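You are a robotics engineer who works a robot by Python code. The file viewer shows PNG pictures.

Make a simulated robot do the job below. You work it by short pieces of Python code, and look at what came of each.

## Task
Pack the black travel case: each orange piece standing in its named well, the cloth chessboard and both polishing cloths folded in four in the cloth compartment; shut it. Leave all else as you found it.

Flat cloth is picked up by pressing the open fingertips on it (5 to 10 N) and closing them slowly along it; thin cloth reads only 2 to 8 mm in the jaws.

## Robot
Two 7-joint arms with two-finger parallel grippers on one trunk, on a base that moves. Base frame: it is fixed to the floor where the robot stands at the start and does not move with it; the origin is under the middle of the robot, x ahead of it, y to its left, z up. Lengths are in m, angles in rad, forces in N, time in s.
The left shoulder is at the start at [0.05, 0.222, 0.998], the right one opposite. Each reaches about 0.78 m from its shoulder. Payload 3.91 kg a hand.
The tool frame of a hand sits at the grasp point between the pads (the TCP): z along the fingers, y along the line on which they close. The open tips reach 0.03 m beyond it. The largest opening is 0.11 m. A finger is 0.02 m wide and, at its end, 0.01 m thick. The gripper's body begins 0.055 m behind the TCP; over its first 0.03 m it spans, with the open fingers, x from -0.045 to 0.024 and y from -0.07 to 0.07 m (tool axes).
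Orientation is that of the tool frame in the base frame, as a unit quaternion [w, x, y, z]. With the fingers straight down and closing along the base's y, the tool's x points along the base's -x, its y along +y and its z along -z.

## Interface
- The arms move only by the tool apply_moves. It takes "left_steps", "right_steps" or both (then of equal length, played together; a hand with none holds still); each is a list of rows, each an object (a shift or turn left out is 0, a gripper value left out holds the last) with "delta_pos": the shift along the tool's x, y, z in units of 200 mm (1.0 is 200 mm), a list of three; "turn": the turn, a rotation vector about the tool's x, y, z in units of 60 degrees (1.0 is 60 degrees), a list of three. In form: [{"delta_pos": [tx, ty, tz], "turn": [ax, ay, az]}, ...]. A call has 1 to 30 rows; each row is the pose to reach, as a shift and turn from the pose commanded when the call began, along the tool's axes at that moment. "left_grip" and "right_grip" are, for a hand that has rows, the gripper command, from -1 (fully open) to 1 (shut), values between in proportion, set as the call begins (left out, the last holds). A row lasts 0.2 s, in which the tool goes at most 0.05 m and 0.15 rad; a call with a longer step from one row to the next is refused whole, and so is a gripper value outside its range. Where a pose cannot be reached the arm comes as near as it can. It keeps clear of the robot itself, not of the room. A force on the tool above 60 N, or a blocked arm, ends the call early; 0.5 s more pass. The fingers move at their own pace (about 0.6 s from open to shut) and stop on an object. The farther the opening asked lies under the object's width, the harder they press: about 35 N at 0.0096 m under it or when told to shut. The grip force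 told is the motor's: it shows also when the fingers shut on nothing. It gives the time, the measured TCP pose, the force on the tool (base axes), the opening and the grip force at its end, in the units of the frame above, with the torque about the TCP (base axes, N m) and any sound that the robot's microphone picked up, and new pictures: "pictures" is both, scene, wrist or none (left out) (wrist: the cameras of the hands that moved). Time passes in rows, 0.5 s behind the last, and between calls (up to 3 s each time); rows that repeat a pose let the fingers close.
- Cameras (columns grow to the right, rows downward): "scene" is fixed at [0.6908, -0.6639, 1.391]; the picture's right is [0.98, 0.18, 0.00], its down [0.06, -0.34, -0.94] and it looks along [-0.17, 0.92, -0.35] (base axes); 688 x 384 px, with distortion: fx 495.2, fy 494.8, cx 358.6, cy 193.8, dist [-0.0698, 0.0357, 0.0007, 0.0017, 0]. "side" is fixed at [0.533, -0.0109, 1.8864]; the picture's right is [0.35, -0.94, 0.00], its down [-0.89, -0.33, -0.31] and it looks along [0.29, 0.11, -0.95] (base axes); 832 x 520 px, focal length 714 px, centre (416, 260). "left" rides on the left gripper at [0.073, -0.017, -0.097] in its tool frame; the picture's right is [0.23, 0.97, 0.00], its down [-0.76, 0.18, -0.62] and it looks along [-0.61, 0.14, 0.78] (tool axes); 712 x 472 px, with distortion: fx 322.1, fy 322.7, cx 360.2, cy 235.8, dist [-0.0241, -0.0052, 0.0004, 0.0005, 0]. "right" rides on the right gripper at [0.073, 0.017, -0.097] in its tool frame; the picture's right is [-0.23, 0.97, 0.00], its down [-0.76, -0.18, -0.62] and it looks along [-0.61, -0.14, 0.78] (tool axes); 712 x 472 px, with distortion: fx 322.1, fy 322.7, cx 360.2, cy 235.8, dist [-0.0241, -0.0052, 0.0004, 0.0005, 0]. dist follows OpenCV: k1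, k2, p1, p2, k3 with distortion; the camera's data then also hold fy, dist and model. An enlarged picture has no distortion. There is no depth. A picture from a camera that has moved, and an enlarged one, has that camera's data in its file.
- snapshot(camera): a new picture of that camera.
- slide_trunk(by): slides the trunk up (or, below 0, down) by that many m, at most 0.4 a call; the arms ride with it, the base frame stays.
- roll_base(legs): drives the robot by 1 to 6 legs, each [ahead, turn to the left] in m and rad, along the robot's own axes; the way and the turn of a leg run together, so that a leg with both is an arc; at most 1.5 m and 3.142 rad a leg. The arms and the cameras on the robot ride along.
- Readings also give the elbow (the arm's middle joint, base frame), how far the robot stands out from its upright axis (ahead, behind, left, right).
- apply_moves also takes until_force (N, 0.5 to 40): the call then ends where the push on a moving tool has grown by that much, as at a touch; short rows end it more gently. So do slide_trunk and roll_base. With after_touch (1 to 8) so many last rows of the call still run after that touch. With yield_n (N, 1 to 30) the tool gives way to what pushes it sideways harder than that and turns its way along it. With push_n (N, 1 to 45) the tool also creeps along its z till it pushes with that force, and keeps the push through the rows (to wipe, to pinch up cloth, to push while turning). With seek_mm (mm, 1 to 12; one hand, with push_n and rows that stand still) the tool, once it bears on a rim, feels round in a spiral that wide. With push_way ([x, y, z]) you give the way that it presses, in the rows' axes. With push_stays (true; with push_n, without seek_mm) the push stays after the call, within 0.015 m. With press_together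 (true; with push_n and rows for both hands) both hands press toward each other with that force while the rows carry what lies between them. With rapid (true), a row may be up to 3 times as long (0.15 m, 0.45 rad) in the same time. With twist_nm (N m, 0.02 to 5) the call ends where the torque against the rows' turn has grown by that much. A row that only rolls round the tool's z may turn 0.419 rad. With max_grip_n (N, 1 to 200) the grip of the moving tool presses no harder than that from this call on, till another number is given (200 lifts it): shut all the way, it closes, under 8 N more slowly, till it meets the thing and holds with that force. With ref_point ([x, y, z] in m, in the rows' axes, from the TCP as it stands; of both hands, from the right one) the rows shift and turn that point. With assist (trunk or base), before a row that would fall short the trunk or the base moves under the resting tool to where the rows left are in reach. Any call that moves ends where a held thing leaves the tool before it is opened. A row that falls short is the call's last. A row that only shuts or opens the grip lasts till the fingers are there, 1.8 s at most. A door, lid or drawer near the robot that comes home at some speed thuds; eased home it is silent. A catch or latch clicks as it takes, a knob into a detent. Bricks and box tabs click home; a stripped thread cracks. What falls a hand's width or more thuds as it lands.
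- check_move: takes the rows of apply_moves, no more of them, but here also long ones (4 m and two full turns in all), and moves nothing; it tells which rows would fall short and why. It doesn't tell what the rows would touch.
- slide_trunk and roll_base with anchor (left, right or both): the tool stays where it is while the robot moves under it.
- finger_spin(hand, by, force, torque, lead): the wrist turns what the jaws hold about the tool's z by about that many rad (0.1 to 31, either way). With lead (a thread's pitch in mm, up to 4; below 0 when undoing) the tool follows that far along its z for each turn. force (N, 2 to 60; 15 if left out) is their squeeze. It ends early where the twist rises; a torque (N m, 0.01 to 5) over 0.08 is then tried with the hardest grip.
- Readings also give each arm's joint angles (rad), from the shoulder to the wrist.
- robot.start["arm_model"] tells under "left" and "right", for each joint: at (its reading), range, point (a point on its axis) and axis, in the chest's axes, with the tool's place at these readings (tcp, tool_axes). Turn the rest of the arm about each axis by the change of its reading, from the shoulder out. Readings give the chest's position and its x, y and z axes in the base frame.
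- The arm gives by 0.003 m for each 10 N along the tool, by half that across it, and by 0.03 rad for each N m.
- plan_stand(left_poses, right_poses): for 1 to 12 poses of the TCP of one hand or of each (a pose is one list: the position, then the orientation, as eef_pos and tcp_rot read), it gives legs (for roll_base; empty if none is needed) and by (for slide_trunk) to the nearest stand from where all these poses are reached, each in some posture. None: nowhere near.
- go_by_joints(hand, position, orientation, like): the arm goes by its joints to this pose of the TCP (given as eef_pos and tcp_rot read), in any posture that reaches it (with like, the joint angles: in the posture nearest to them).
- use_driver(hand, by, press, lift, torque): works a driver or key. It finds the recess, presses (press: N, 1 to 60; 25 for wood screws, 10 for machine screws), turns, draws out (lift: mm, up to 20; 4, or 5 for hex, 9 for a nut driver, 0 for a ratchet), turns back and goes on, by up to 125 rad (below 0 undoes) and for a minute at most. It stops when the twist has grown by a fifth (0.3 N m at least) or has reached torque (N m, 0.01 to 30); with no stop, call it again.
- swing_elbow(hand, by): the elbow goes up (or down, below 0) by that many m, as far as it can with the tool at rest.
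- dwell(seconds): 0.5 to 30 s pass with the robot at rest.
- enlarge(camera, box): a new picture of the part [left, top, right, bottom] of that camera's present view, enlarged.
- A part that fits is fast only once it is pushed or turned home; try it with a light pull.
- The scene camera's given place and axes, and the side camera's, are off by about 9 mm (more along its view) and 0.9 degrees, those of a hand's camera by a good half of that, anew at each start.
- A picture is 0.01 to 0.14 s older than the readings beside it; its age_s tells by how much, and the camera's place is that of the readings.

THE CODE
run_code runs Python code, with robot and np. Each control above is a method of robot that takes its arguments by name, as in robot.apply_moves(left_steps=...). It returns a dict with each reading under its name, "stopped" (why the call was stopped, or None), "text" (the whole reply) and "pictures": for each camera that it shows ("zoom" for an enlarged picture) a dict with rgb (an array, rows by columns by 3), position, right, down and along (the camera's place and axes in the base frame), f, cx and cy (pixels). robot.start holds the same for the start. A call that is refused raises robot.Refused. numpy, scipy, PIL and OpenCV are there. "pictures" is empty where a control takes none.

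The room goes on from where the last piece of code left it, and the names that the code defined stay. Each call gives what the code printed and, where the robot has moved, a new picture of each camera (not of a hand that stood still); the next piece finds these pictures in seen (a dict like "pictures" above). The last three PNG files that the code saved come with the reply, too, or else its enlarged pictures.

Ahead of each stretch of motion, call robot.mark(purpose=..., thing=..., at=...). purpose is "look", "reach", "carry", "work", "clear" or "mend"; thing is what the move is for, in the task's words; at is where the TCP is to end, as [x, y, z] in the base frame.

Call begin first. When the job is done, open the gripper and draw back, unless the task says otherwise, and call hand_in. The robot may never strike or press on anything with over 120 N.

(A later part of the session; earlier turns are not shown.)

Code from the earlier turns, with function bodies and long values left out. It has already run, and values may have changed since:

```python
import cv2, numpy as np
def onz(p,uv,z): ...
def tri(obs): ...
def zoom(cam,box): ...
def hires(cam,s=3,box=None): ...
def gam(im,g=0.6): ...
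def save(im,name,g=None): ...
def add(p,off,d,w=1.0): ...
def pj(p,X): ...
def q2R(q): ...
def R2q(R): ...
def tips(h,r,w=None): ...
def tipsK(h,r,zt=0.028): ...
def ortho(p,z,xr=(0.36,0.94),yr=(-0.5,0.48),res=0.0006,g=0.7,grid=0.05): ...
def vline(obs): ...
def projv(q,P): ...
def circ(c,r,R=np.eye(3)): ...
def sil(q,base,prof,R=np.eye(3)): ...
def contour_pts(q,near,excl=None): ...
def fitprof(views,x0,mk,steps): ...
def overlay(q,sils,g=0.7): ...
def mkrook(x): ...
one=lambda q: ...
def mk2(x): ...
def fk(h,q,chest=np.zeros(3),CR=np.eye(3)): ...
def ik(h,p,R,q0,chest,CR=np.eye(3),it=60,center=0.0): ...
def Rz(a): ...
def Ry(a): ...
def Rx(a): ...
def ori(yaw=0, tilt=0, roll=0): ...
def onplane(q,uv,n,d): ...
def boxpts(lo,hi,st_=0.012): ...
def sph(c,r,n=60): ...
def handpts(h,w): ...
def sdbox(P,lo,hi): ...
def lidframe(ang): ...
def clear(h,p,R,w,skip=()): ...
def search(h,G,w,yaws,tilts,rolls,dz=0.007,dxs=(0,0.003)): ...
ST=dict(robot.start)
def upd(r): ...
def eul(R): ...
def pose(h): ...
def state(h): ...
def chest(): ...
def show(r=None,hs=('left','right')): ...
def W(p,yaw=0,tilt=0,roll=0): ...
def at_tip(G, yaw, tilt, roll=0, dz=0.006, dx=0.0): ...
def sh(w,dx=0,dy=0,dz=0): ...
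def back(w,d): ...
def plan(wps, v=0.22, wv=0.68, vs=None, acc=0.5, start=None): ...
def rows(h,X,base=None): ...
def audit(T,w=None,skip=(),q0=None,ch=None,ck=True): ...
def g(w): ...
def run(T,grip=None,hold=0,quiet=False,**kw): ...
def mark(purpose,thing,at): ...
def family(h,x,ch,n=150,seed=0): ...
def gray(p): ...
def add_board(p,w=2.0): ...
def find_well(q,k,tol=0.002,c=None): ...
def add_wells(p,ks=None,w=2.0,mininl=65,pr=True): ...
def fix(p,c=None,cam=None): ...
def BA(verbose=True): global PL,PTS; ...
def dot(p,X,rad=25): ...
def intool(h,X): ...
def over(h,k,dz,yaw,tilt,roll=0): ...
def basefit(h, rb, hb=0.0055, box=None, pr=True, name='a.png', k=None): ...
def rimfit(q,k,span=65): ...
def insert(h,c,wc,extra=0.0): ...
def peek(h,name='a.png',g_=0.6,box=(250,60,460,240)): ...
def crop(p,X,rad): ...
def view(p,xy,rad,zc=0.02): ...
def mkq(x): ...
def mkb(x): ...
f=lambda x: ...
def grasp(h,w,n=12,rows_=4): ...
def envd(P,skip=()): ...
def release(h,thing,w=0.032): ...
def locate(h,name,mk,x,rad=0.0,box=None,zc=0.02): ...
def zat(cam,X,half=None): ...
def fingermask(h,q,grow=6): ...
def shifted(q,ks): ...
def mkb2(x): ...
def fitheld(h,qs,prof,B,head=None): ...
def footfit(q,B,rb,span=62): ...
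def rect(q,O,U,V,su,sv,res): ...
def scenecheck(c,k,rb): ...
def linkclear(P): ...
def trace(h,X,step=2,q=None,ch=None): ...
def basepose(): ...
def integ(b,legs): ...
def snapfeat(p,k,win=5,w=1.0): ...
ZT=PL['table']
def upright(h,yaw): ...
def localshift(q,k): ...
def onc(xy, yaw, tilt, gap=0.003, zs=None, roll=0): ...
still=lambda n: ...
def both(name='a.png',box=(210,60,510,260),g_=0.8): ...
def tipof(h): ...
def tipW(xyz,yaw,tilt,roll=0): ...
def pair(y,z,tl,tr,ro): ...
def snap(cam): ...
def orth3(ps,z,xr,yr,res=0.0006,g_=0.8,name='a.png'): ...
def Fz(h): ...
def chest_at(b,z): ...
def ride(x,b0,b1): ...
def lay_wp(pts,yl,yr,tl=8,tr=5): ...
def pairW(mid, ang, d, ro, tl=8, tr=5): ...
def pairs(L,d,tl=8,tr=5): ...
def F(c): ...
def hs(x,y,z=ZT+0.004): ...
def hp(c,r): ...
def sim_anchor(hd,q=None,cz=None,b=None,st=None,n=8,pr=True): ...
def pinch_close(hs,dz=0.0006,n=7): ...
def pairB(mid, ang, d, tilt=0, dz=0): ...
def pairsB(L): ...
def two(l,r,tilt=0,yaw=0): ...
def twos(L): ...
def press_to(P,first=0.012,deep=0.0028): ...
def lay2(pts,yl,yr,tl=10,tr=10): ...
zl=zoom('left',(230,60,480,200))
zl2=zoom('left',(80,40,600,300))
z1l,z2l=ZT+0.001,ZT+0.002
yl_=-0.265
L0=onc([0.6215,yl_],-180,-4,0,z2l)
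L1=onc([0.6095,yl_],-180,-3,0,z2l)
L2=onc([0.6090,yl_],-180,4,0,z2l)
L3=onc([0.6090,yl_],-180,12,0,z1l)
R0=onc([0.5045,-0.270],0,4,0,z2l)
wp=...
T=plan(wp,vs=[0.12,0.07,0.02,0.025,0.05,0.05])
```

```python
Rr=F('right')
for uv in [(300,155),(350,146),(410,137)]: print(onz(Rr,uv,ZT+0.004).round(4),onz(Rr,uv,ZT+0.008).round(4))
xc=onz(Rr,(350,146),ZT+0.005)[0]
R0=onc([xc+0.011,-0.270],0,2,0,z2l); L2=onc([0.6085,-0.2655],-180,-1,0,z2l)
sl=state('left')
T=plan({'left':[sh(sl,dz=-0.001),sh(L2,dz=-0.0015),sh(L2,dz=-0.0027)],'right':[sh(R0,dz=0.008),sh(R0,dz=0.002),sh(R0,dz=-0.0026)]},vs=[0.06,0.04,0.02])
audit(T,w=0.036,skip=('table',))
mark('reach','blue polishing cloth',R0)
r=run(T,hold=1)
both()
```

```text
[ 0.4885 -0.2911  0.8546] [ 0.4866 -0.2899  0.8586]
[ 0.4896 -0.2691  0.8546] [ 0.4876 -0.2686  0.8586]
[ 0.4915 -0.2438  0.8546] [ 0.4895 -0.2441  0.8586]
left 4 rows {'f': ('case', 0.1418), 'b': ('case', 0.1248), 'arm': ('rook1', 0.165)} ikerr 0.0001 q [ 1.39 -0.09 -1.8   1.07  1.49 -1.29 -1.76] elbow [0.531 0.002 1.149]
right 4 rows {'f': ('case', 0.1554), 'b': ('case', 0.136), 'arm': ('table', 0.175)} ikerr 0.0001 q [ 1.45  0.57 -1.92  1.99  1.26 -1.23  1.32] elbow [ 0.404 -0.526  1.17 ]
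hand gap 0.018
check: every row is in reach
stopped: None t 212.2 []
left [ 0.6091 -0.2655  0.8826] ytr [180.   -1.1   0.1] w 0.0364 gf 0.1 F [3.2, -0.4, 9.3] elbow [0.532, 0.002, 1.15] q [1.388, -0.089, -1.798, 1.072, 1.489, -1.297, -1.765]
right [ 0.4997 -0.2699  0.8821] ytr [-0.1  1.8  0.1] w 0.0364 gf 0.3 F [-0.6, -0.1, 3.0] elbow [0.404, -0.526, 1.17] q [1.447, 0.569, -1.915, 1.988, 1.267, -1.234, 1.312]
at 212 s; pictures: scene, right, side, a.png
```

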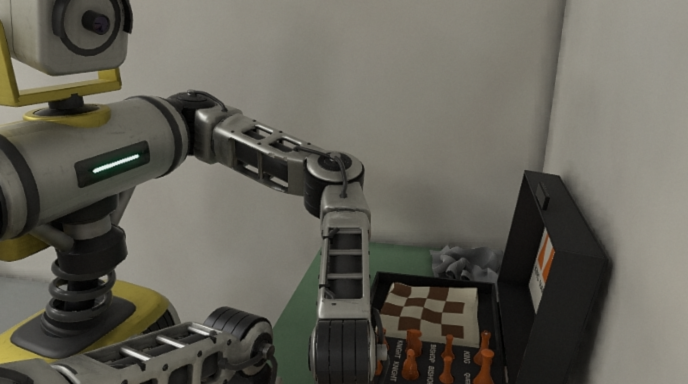

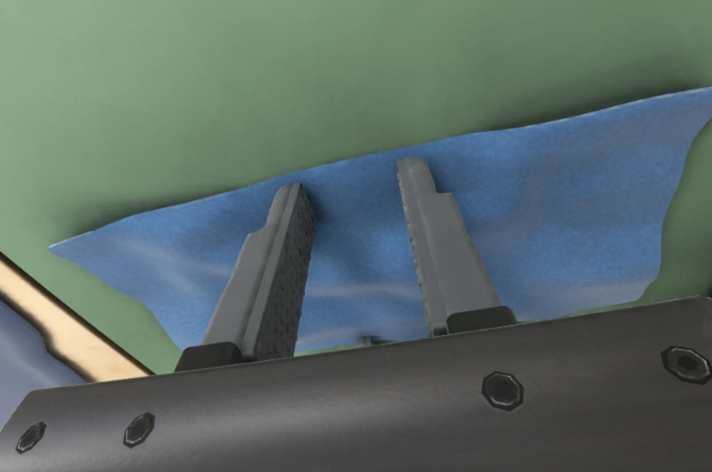

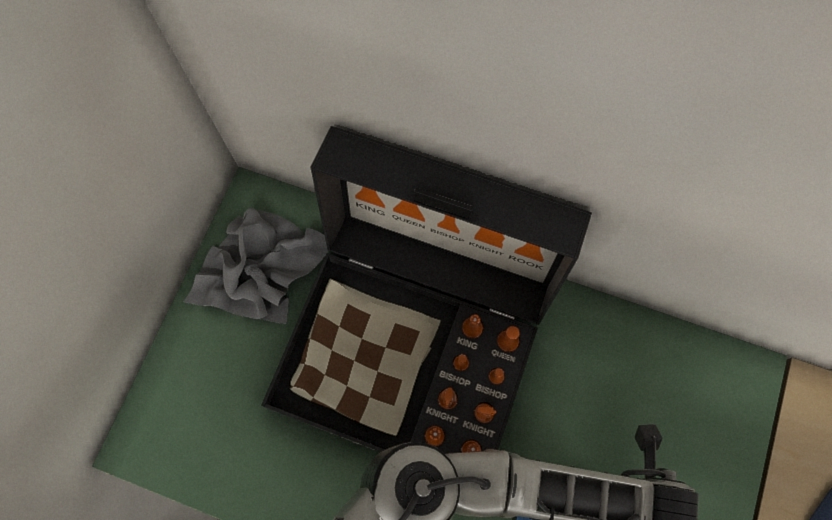

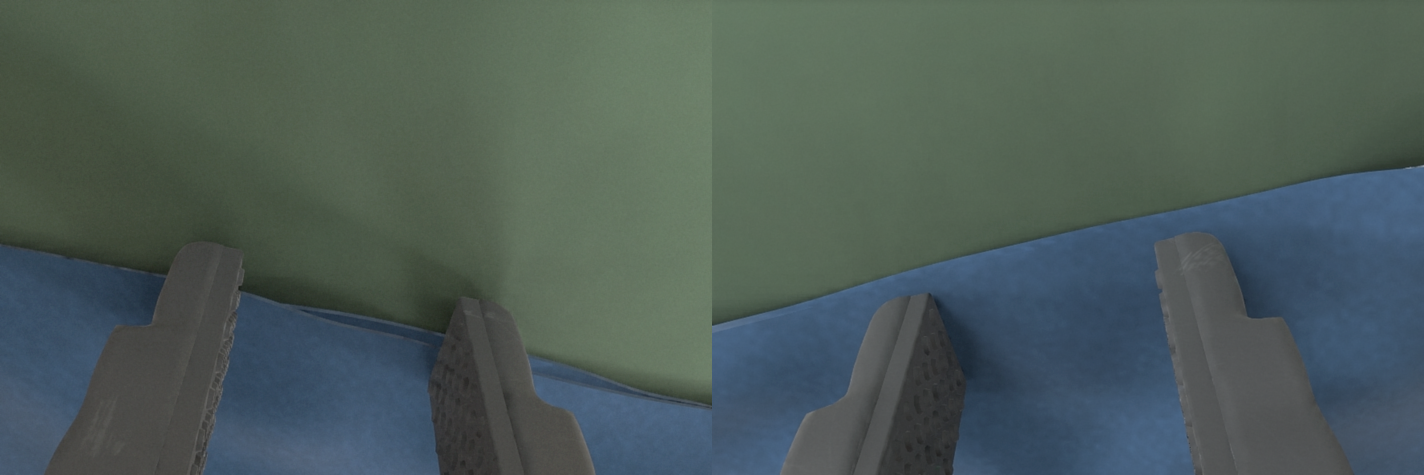

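```python
mark('work','blue polishing cloth',R0)
r=pinch_close(('left','right'),{'left':0.0002,'right':0.0016},6)
both()
```

```text
stopped: None t 213.7 []
left [ 0.6079 -0.2657  0.8825] ytr [180.   -0.9   0.1] w 0.0022 gf 19.3 F [0.2, 1.1, 9.7] elbow [0.531, 0.002, 1.15] q [1.386, -0.089, -1.794, 1.073, 1.491, -1.299, -1.766]
right [ 0.4999 -0.2695  0.882 ] ytr [-0.1  1.8 -0.3] w 0.0043 gf 24.3 F [-1.0, 1.0, 9.1] elbow [0.405, -0.525, 1.169] q [1.447, 0.564, -1.915, 1.984, 1.265, -1.241, 1.318]
at 214 s; pictures: scene, right, left, side, a.png
```

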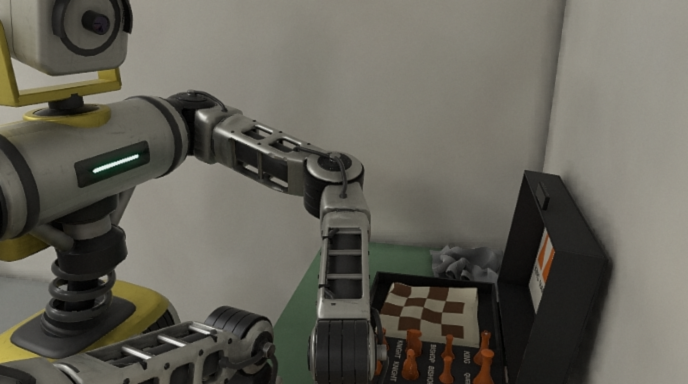

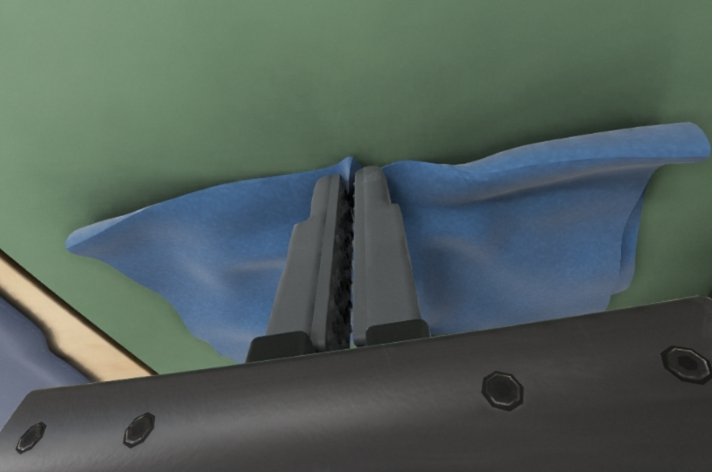

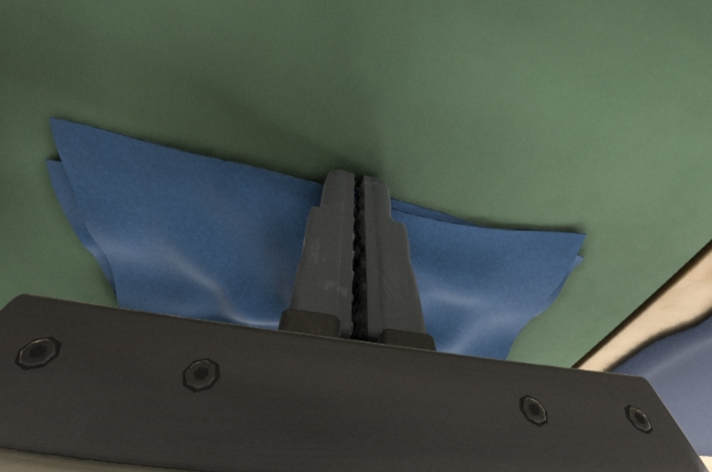

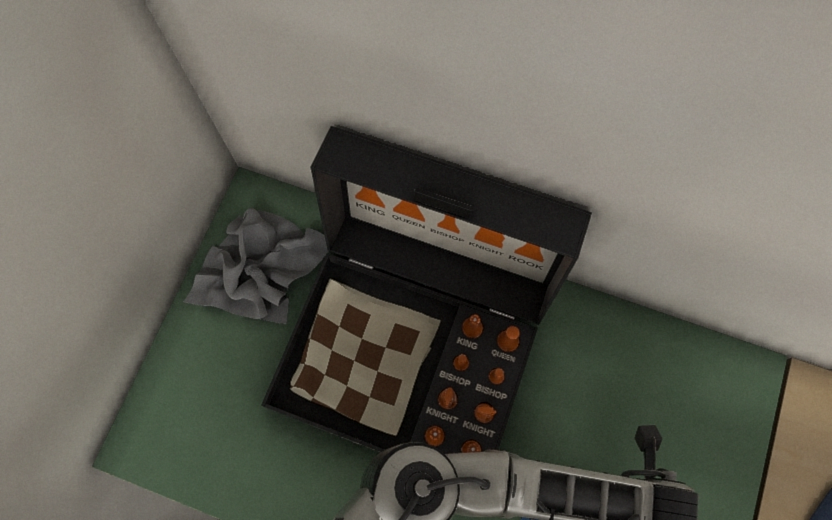

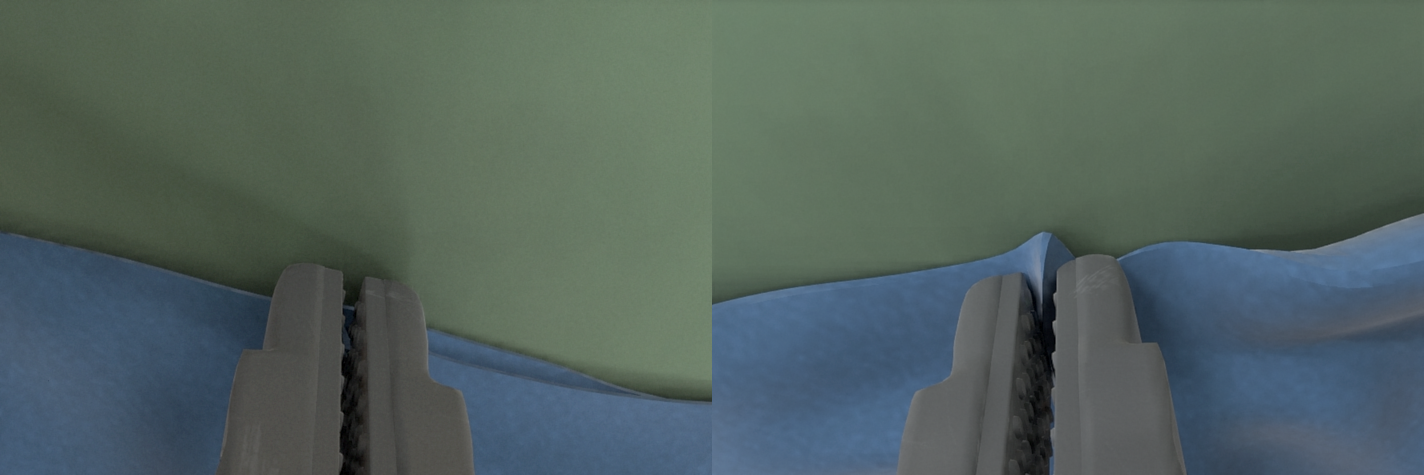

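```python
M1=onc([0.603,-0.266],-180,5,0.004,z2l); M2=onc([0.5945,-0.267],-180,12,0.003,z2l)
T=plan({'left':[sh(state('left'),dz=0.003),M1,M2]},v=0.06)
audit({'left':T['left'],'right':np.array([state('right')]*len(T['left']))},w=0.036,skip=('table',),ck=False)
mark('mend','blue polishing cloth',M2)
r=run(T,quiet=True)
r=upd(robot.apply_moves(left_steps=still(1),left_grip=g(0.036),max_grip_n=200)); show(r,('left','right'))
peek('left',box=(240,110,480,270))
```

```text
left 81 rows {'f': ('case', 0.1403), 'b': ('rook1', 0.121), 'arm': ('rook1', 0.164)} ikerr 0.2662 q [ 1.98 -0.4  -2.57  1.16 -2.86 -0.91 -2.49] elbow [ 0.482 -0.07   1.3  ]
right 81 rows {'f': ('case', 0.1547), 'b': ('case', 0.1355), 'arm': ('table', 0.176)} ikerr 0.0 q [ 1.45  0.56 -1.91  1.98  1.26 -1.24  1.32] elbow [ 0.404 -0.525  1.169]
hand gap 0.001
Traceback (most recent call last):
  File "code139", line 5, in <module>
    r=run(T,quiet=True)
  File "code16", line 80, in run
    r=upd(robot.apply_moves(**a,**kw))
          ~~~~~~~~~~~~~~~~~^^^^^^^^^^
Refused: row 1 steps farther than a row can; nothing moved
at 217 s; pictures: scene, left, side
```

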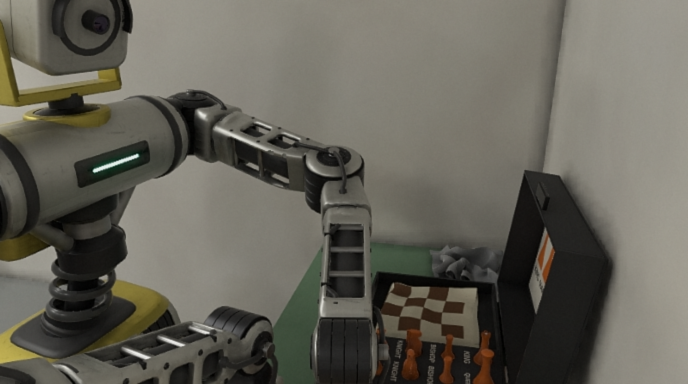

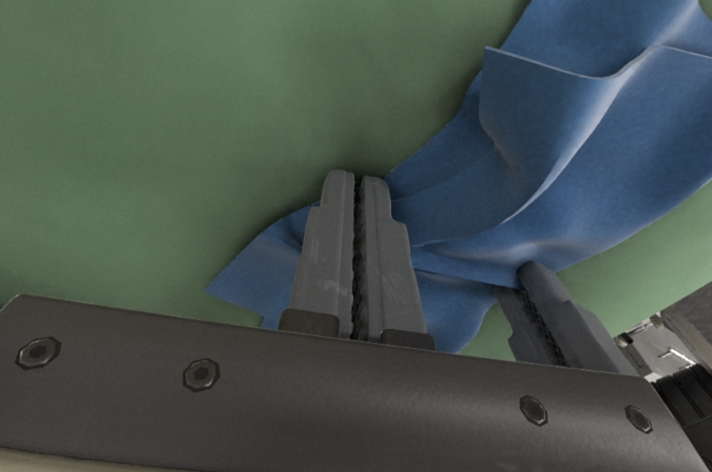

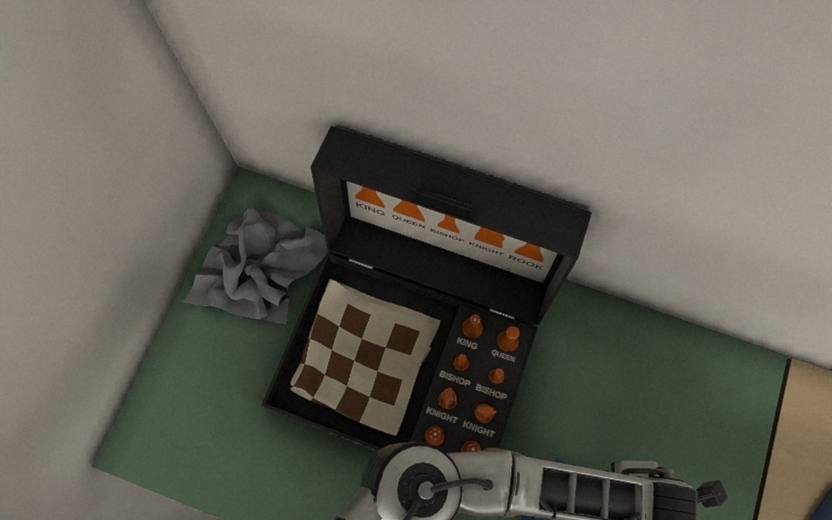

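```python
print(ST.get('stopped'), ST.get('text','')[:1500] if 'text' in ST else '')
print(state('left'),state('right'),ST['left_joint angles'],ST['left_grip_width'],ST['right_grip_width'],ST['left_elbow'])
print(T['left'][[0,8,17,26,27]].round(3))
_plan0=plan
def plan(wps,start=None,**k):
    w2={}
    for h,L in wps.items():
        y=(state(h) if start is None else start[h])[3]; out=[]
        for w in L:
            w=np.array(w,float); w[3]+=360*np.round((y-w[3])/360); y=w[3]; out.append(w)
        w2[h]=out
    return _plan0(w2,start=start,**k)
pr=snap('right'); save(pr['rgb'],'a.png',0.7)
```

```text
None time_s: 217.5
left_eef_pos: [0.6053, -0.2657, 0.8829]
left_tcp_rot: [0.006, 0.817, -0.577, 0.0]
left_wrist_force: [-6.2, -1.1, 4.4]
left_torque: [-0.05, 0.17, 0.24]
left_grip_width: 0.0025
left_gripper_force: 23.3
left_joint angles: [1.419, -0.093, -1.85, 1.075, 1.571, -1.26, -3.004]
left_elbow: [0.533, 0.001, 1.159]
left hand out of reach, approached as far as the arm can: row 17 (row 17: joint 7 at its end (1 is at the shoulder); short by 0.0 m and 0.087 rad)
right_eef_pos: [0.5015, -0.2692, 0.8821]
right_tcp_rot: [0.021, 0.002, 1.0, -0.001]
right_wrist_force: [2.1, 2.2, 6.5]
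right_torque: [-0.2, -0.47, 0.17]
right_grip_width: 0.0045
right_gripper_force: 21.6
right_joint angles: [1.445, 0.564, -1.915, 1.986, 1.253, -1.234, 1.323]
right_elbow: [0.404, -0.525, 1.169]
left joints allow a turn about the tool's z of: [0.0, -5.934]
trunk travel left (down, up): [-0.45, 0.033]
robot x, y, heading: [0.1682, -0.112, -0.175]
stands out: [0.54, 0.29, 0.29, 0.43]
chest position: [0.1658, -0.1102, 1.2087]
chest axes: [[0.9837, -0.1796, 0.0007], [0.1796, 0.9837, 0.0], [-0.0006, 0.0001, 1.0]]
[  0.6053  -0.2657   0.8829 109.5353  -0.3966   0.5615] [ 0.5015 -0.2692  0.8821 -0.2315  2.4063 -0.1097] [1.419, -0.093, -1.85, 1.075, 1.571, -1.26, -3.004] 0.0025 0.0045 [0.533, 0.001, 1.159]
[[  0.608  -0.266   0.886 178.899  -0.916   0.114]
 [  0.608  -0.266   0.886 141.924  -0.84    0.102]
 [  0.608  -0.266   0.887 100.025  -0.693   0.089]
 [  0.608  -0.266   0.887  58.126  -0.483   0.076]
 [  0.608  -0.266   0.887  53.471  -0.455   0.074]]
at 217 s; pictures: a.png
```

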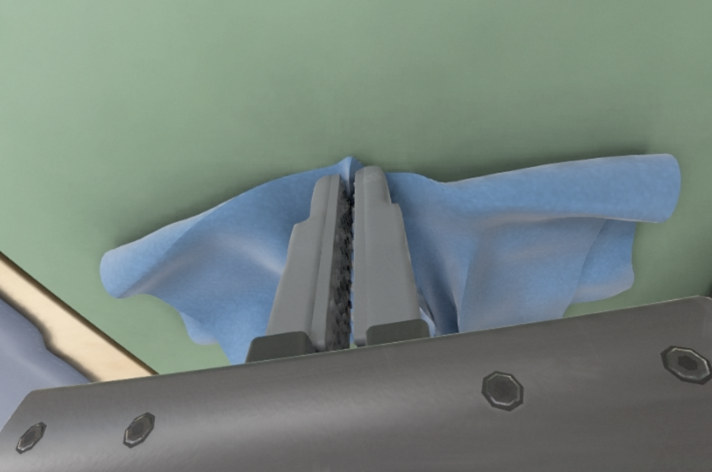

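```python
from scipy.spatial import cKDTree
def guard(T,w=None,skip=(),minf=0.0,minb=0.008,mina=0.0,ming=0.008,q0=None,ch=None,pr=True):
    c,CR=chest() if ch is None else ch; bad=[]; N=len(next(iter(T.values())))
    for h,X in T.items():
        q=np.array(ST[h+'_joint angles'] if q0 is None else q0[h]); worst={'f':('',9),'b':('',9),'arm':('',9)}; emax=0
        for x in X:
            R=ori(*x[3:]); q,e=ik(h,x[:3],R,q,c,CR,it=25); emax=max(emax,e)
            d=clear(h,x[:3],R,ST[h+'_grip_width'] if w is None else w,skip); P=fk(h,q,c,CR)[2]; d['arm']=linkclear(P)
            for k in d:
                if d[k][1]<worst[k][1]: worst[k]=d[k]
        if pr: print(h,N,'rows',worst,'ik',round(emax,4),'q',q.round(2),'el',P[3].round(3))
        if emax>0.002 or worst['f'][1]<minf or worst['b'][1]<minb or worst['arm'][1]<mina: bad.append(h)
    TT={h:T[h] if h in T else np.array([state(h)]*N) for h in('left','right')}; gs=[]
    for a,b in zip(TT['left'],TT['right']):
        A=a[:3]+np.vstack(handpts('left',w or 0.03))@ori(*a[3:]).T; B=b[:3]+np.vstack(handpts('right',w or 0.03))@ori(*b[3:]).T
        gs.append(cKDTree(A).query(B)[0].min())
    if pr: print('gap',round(min(gs),3),'end',round(gs[-1],3))
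    if min(gs)<ming: bad.append('gap')
    if ch is None:
        idx=np.unique(np.linspace(0,N-1,min(N,30)).round().astype(int))
        t=robot.check_move(**{h+'_steps':rows(h,X[idx]) for h,X in T.items()})['text']
        if 'every row is in reach' not in t: print(t); bad.append('check')
    if bad: raise RuntimeError('guard: '+str(bad))
s=state('left')
T=plan({'left':[W(s[:3]+[0.003,0,0.002],120,0,0),W([0.6075,-0.266,0.8865],165,1,0),M1,M2]},v=0.1,vs=[0.2,0.2,0.15,0.06])
print(T['left'].round(3))
guard(T,w=0.036,skip=('table',),ming=0.0)
mark('mend','blue polishing cloth',M2)
r=run(T)
peek('left',box=(0,40,712,400))
```

```text
[[  0.606  -0.266   0.883 111.977  -0.296   0.392]
 [  0.608  -0.266   0.885 117.788  -0.071   0.041]
 [  0.608  -0.266   0.885 125.126   0.13    0.   ]
 [  0.608  -0.266   0.886 132.466   0.262   0.   ]
 [  0.608  -0.266   0.886 139.806   0.362   0.   ]
 [  0.608  -0.266   0.886 147.146   0.469   0.   ]
 [  0.608  -0.266   0.886 154.486   0.622   0.   ]
 [  0.608  -0.266   0.886 161.823   0.86    0.   ]
 [  0.607  -0.266   0.887 169.144   1.364   0.   ]
 [  0.607  -0.266   0.887 176.344   2.72    0.   ]
 [  0.605  -0.266   0.887 180.      5.96    0.   ]
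 [  0.602  -0.267   0.887 180.     10.221   0.   ]
 [  0.601  -0.267   0.887 180.     12.      0.   ]]
left 13 rows {'f': ('case', 0.1406), 'b': ('case', 0.1248), 'arm': ('rook1', 0.165)} ik 0.0002 q [ 1.37 -0.15 -1.77  0.86  1.73 -1.39 -1.97] el [ 0.524 -0.013  1.147]
gap 0.001 end 0.025
stopped: None t 220.5 []
left [ 0.6029 -0.2658  0.8868] ytr [179.8  11.7  -0.1] w 0.0021 gf 22.1 F [-0.6, 1.1, 3.3] elbow [0.525, -0.013, 1.147] q [1.368, -0.145, -1.77, 0.857, 1.719, -1.393, -1.977]
at 220 s; pictures: scene, left, side, a.png
```

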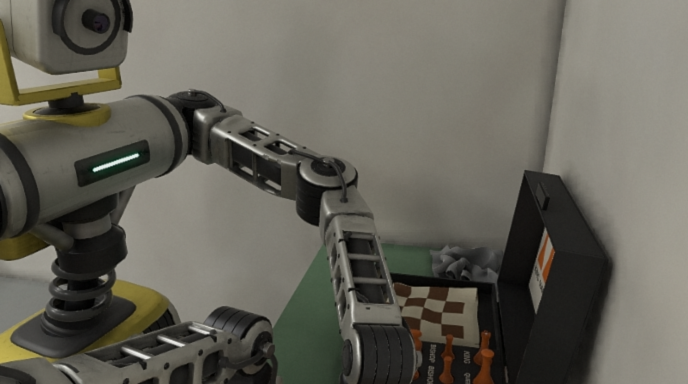

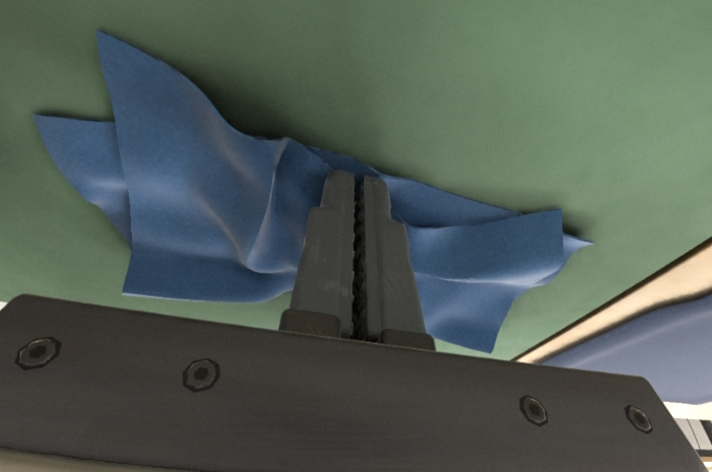

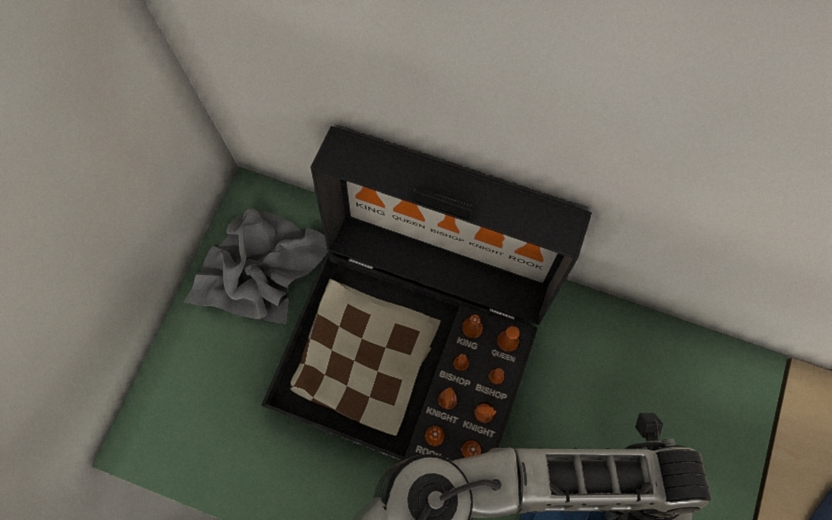

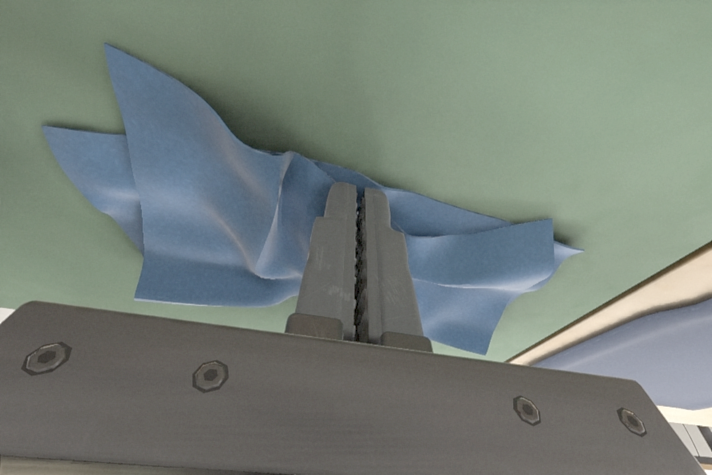

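```python
L=F('left')
for uv in [(35,115),(593,243),(310,148),(345,154),(380,172),(420,183),(97,30),(560,209)]: print(uv,onz(L,uv,ZT+0.001).round(4))
peek('left',box=(230,100,470,260))
print(tipof('left'))
```

```text
(35, 115) [ 0.5989 -0.1383  0.8516]
(593, 243) [ 0.59   -0.3906  0.8516]
(310, 148) [ 0.6095 -0.2445  0.8516]
(345, 154) [ 0.6102 -0.2584  0.8516]
(380, 172) [ 0.6052 -0.2742  0.8516]
(420, 183) [ 0.6039 -0.2922  0.8516]
(97, 30) [ 0.6366 -0.1748  0.8516]
(560, 209) [ 0.6062 -0.3587  0.8516]
[ 0.598  -0.2657  0.8633]
at 220 s; pictures: a.png
```

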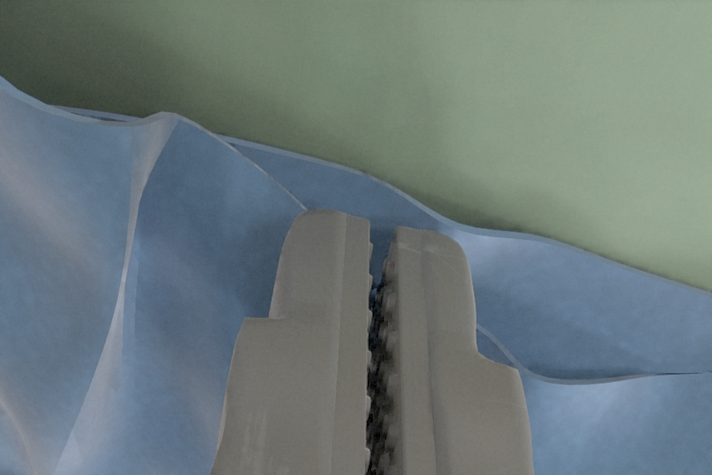

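```python
M3=onc([0.5945,-0.2665],174,12,0.0,z1l)
mark('mend','blue polishing cloth',M3)
f0=Fz('left')
r=upd(robot.apply_moves(left_steps=still(1),left_grip=g(0.033),max_grip_n=200))
T=plan({'left':[sh(M3,dz=0.002),sh(M3,dz=-0.0032)]},vs=[0.05,0.02]); guard(T,w=0.033,skip=('table',))
r=run(T,hold=1); print(f0)
peek('left',box=(230,100,470,260))
```

```text
left 4 rows {'f': ('case', 0.144), 'b': ('case', 0.1272), 'arm': ('rook1', 0.162)} ik 0.0001 q [ 1.35 -0.17 -1.78  0.82  1.71 -1.4  -2.09] el [ 0.52  -0.02   1.143]
gap 0.024 end 0.024
stopped: None t 222.4 []
left [ 0.601  -0.2674  0.8835] ytr [174.1  11.9  -0.2] w 0.0333 gf 1.1 F [-0.9, 1.4, 11.7] elbow [0.521, -0.021, 1.144] q [1.354, -0.173, -1.766, 0.817, 1.707, -1.414, -2.086]
3.3
at 222 s; pictures: scene, left, side, a.png
```

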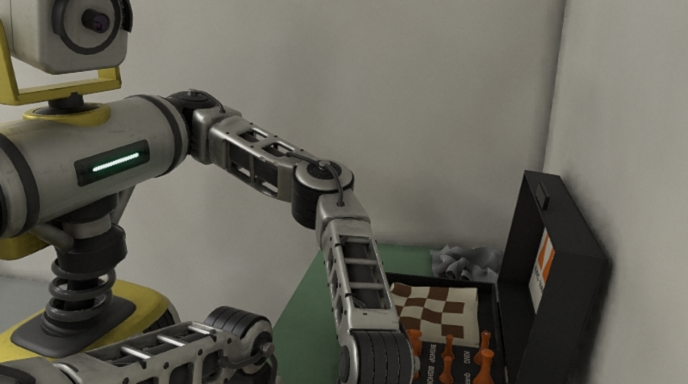

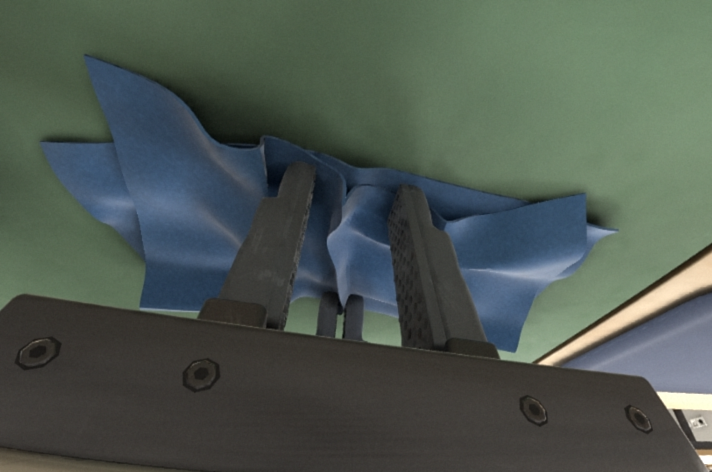

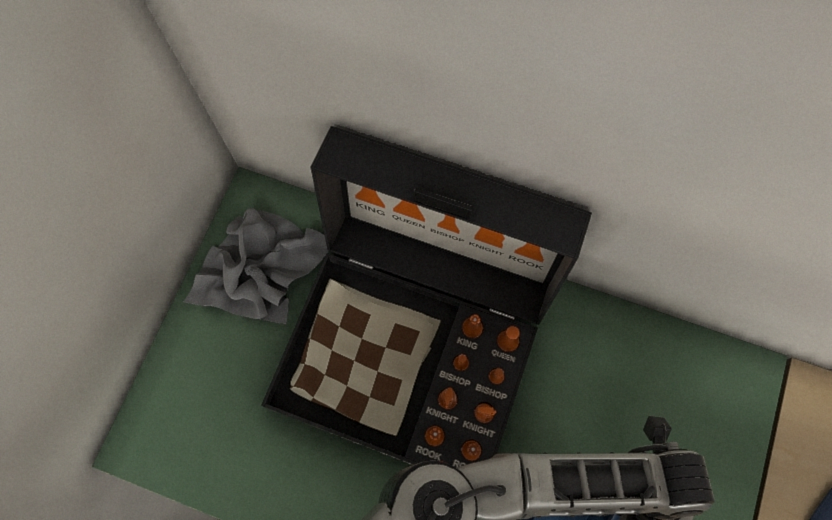

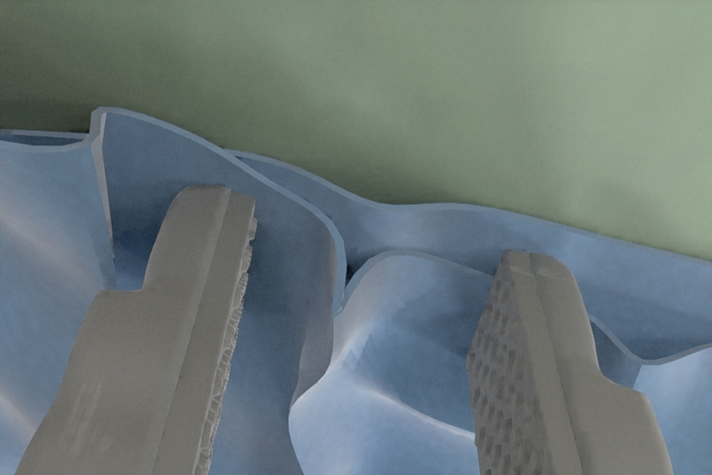

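```python
print(ST['left_torque'])
M4=onc([0.5945,-0.2665],174,12,-0.0030,z1l,roll=-2.2)
r=run({'left':np.array([M4])},quiet=False); print(ST['left_torque'])
r=pinch_close(('left',),0.0003,7); print(ST['left_torque'])
peek('left',box=(230,100,470,260))
```

```text
[0.16, -0.1, 0.22]
stopped: None t 222.9 []
left [ 0.601  -0.2685  0.8833] ytr [174.1  12.2  -1.7] w 0.0329 gf 0.1 F [1.1, 3.4, 19.9] elbow [0.516, -0.03, 1.143] q [1.351, -0.206, -1.773, 0.763, 1.705, -1.44, -2.1]
[-0.28, 0.21, 0.12]
stopped: None t 225.5 []
left [ 0.6013 -0.2682  0.8832] ytr [173.9  12.   -2. ] w 0.0036 gf 23.3 F [0.6, 0.6, 17.5] elbow [0.516, -0.031, 1.143] q [1.353, -0.209, -1.773, 0.761, 1.702, -1.445, -2.101]
[0.04, -0.11, 0.04]
at 226 s; pictures: scene, left, side, a.png
```

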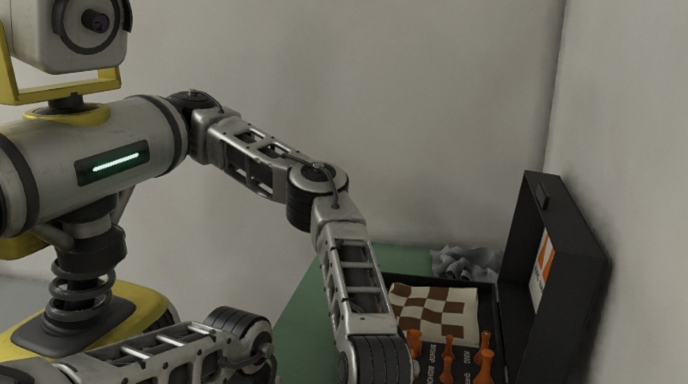

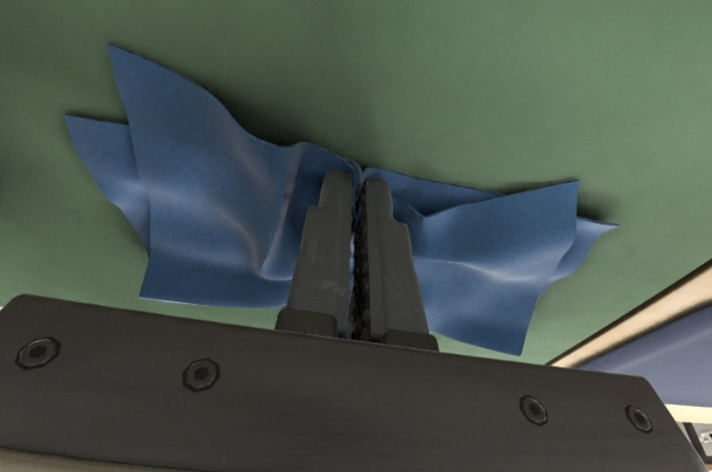

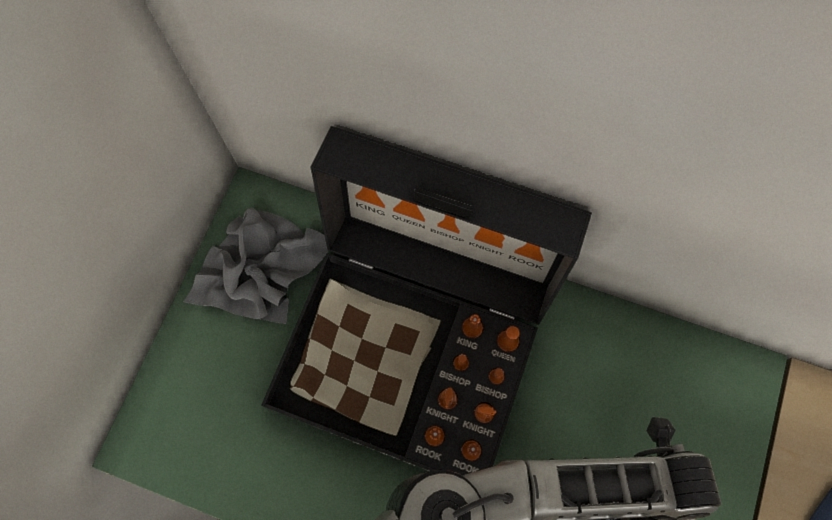

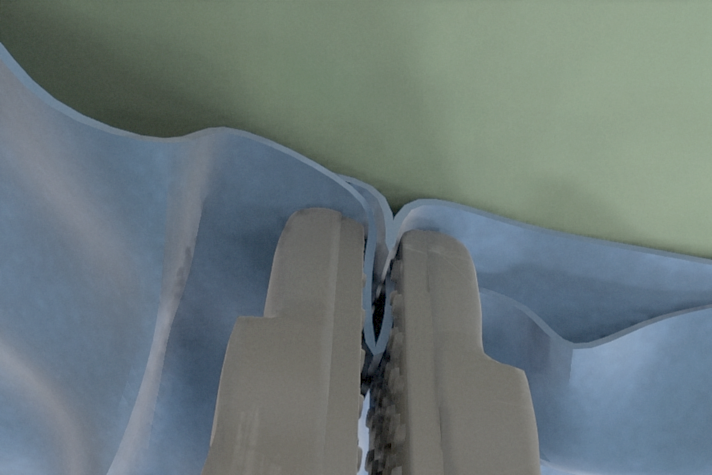

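```python
tl,tr=tipof('left'),tipof('right'); print(tl,tr,np.linalg.norm(tl-tr)); mid=(tl+tr)/2
WP=pairs([([mid[0],mid[1],0.885],1,0),([mid[0]+0.005,mid[1]+0.005,0.97],3,0),([0.57,-0.245,1.04],14,0),([0.585,-0.22,1.09],28,0)],0.097,tl=12,tr=7)
T=plan(WP,vs=[0.07,0.12,0.16,0.16]); guard(T,w=0.004,skip=('table',))
mark('work','blue polishing cloth',T['right'][-1])
r=run(T,hold=1)
zl=zoom('left',(260,20,460,220)); zr=zoom('right',(260,25,460,225))
save(np.hstack([zl['rgb'],zr['rgb']]),'a.png',0.7)
```

```text
[ 0.5964 -0.2669  0.8597] [ 0.5009 -0.2696  0.8581] 0.09558743897888142
left 12 rows {'f': ('case', 0.1601), 'b': ('lid', 0.1264), 'arm': ('rook1', 0.169)} ik 0.0001 q [ 1.75  0.19 -1.55  1.21  1.93 -1.66 -1.42] el [0.547 0.084 1.264]
right 12 rows {'f': ('case', 0.1702), 'b': ('case', 0.1398), 'arm': ('table', 0.182)} ik 0.0002 q [ 1.85  0.54 -1.57  1.93  1.76 -1.53  0.73] el [ 0.401 -0.518  1.282]
gap 0.028 end 0.035
stopped: None t 228.5 []
left [ 0.6322 -0.1952  1.1065] ytr [-152.2   12.     0.1] w 0.0036 gf 23.5 F [-1.6, 0.4, 1.2] elbow [0.548, 0.085, 1.262] q [1.758, 0.197, -1.573, 1.223, 1.939, -1.634, -1.426]
right [ 0.5405 -0.2456  1.1114] ytr [27.6  6.7  0.2] w 0.0022 gf 21.1 F [-1.3, -1.2, 0.8] elbow [0.402, -0.519, 1.279] q [1.843, 0.545, -1.566, 1.927, 1.768, -1.536, 0.726]
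at 229 s; pictures: scene, right, left, side, a.png
```

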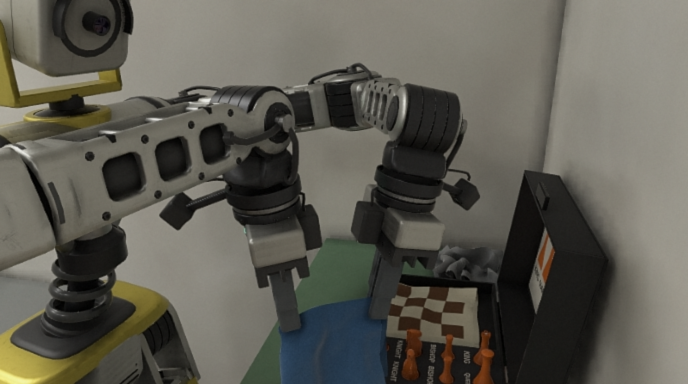

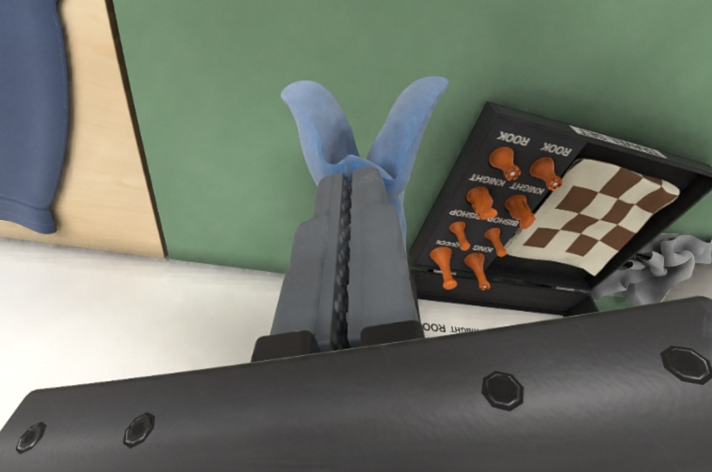

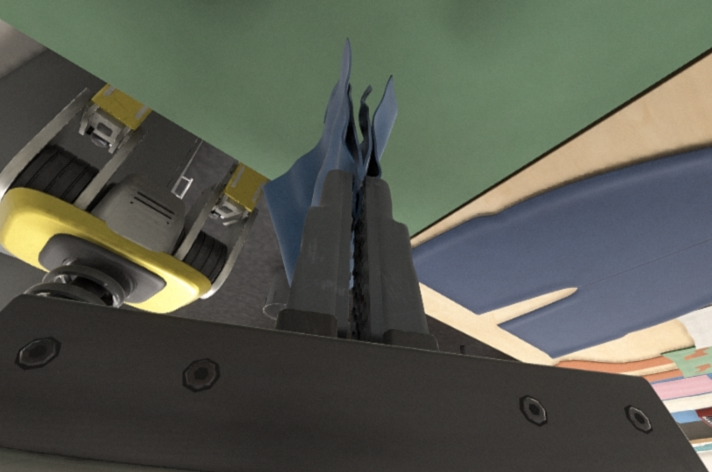

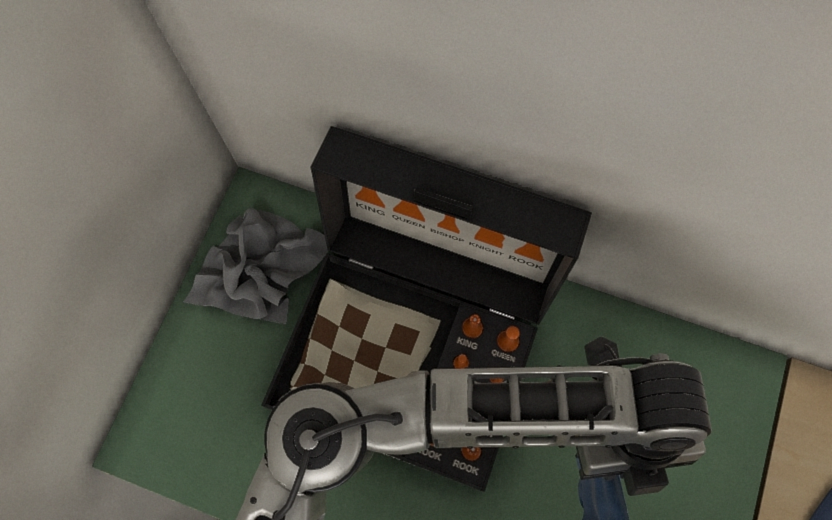

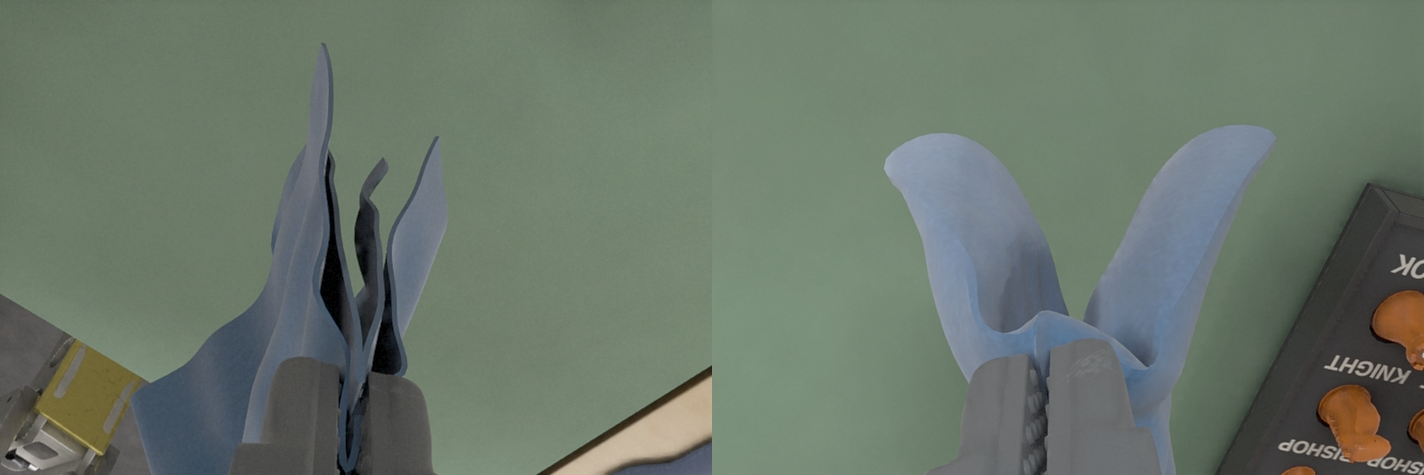

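```python
b0=basepose(); b1=np.r_[b0[:2],0.44]; st={h:ride(state(h),b0,b1) for h in('left','right')}; print(st)
ym=0.138
WA=pairs([([0.665,0.085,1.085],78,8),([0.73,0.13,1.05],88,20),([0.755,ym,1.005],90,26)],0.099,tl=12,tr=7)
guard(plan(WA,v=0.16,start=st),w=0.004,skip=('table',),ch=chest_at(b1,chest()[0][2]))
mark('carry','blue polishing cloth',WA['right'][-1])
r=upd(robot.roll_base(legs=[[0,b1[2]-b0[2]]])); print(r['stopped'],basepose())
T=plan(WA,v=0.16); guard(T,w=0.004,skip=('table',)); r=run(T)
z=zoom('scene',(380,200,560,350)); save(z['rgb'],'a.png',0.7)
```

```text
{'left': array([   0.5947,    0.0915,    1.1065, -116.6107,   11.977 ,    0.1091]), 'right': array([ 0.5494, -0.0028,  1.1114, 63.1705,  6.6764,  0.2496])}
left 10 rows {'f': ('lid', 0.048), 'b': ('lid', 0.0473), 'arm': ('leftwall', 0.103)} ik 0.0001 q [ 1.56  0.15 -1.6   0.75  1.74 -1.06 -1.5 ] el [0.376 0.26  1.202]
right 10 rows {'f': ('lid', 0.051), 'b': ('lid', 0.049), 'arm': ('lid', 0.138)} ik 0.0 q [ 1.67  0.25 -1.78  1.23  1.28 -1.25 -0.1 ] el [ 0.594 -0.216  1.232]
gap 0.034 end 0.037
None [ 0.1665 -0.1107  0.4361]
left 10 rows {'f': ('lid', 0.048), 'b': ('lid', 0.0473), 'arm': ('leftwall', 0.105)} ik 0.0001 q [ 1.56  0.16 -1.6   0.76  1.73 -1.06 -1.49] el [0.376 0.261 1.202]
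right 10 rows {'f': ('lid', 0.051), 'b': ('lid', 0.049), 'arm': ('lid', 0.138)} ik 0.0 q [ 1.67  0.24 -1.78  1.23  1.28 -1.25 -0.1 ] el [ 0.593 -0.215  1.232]
gap 0.034 end 0.037
stopped: None t 233.7 []
left [0.7448 0.1923 1.0256] ytr [-90.1  12.   26. ] w 0.0036 gf 23.4 F [-2.6, -0.3, 3.2] elbow [0.376, 0.261, 1.199] q [1.546, 0.154, -1.574, 0.763, 1.709, -1.072, -1.487]
right [0.7446 0.0855 1.0262] ytr [ 90.    7.1 -25.9] w 0.0021 gf 20.5 F [-2.0, 2.0, 0.7] elbow [0.593, -0.216, 1.232] q [1.672, 0.248, -1.778, 1.229, 1.286, -1.246, -0.101]
at 234 s; pictures: scene, right, left, side, a.png
```

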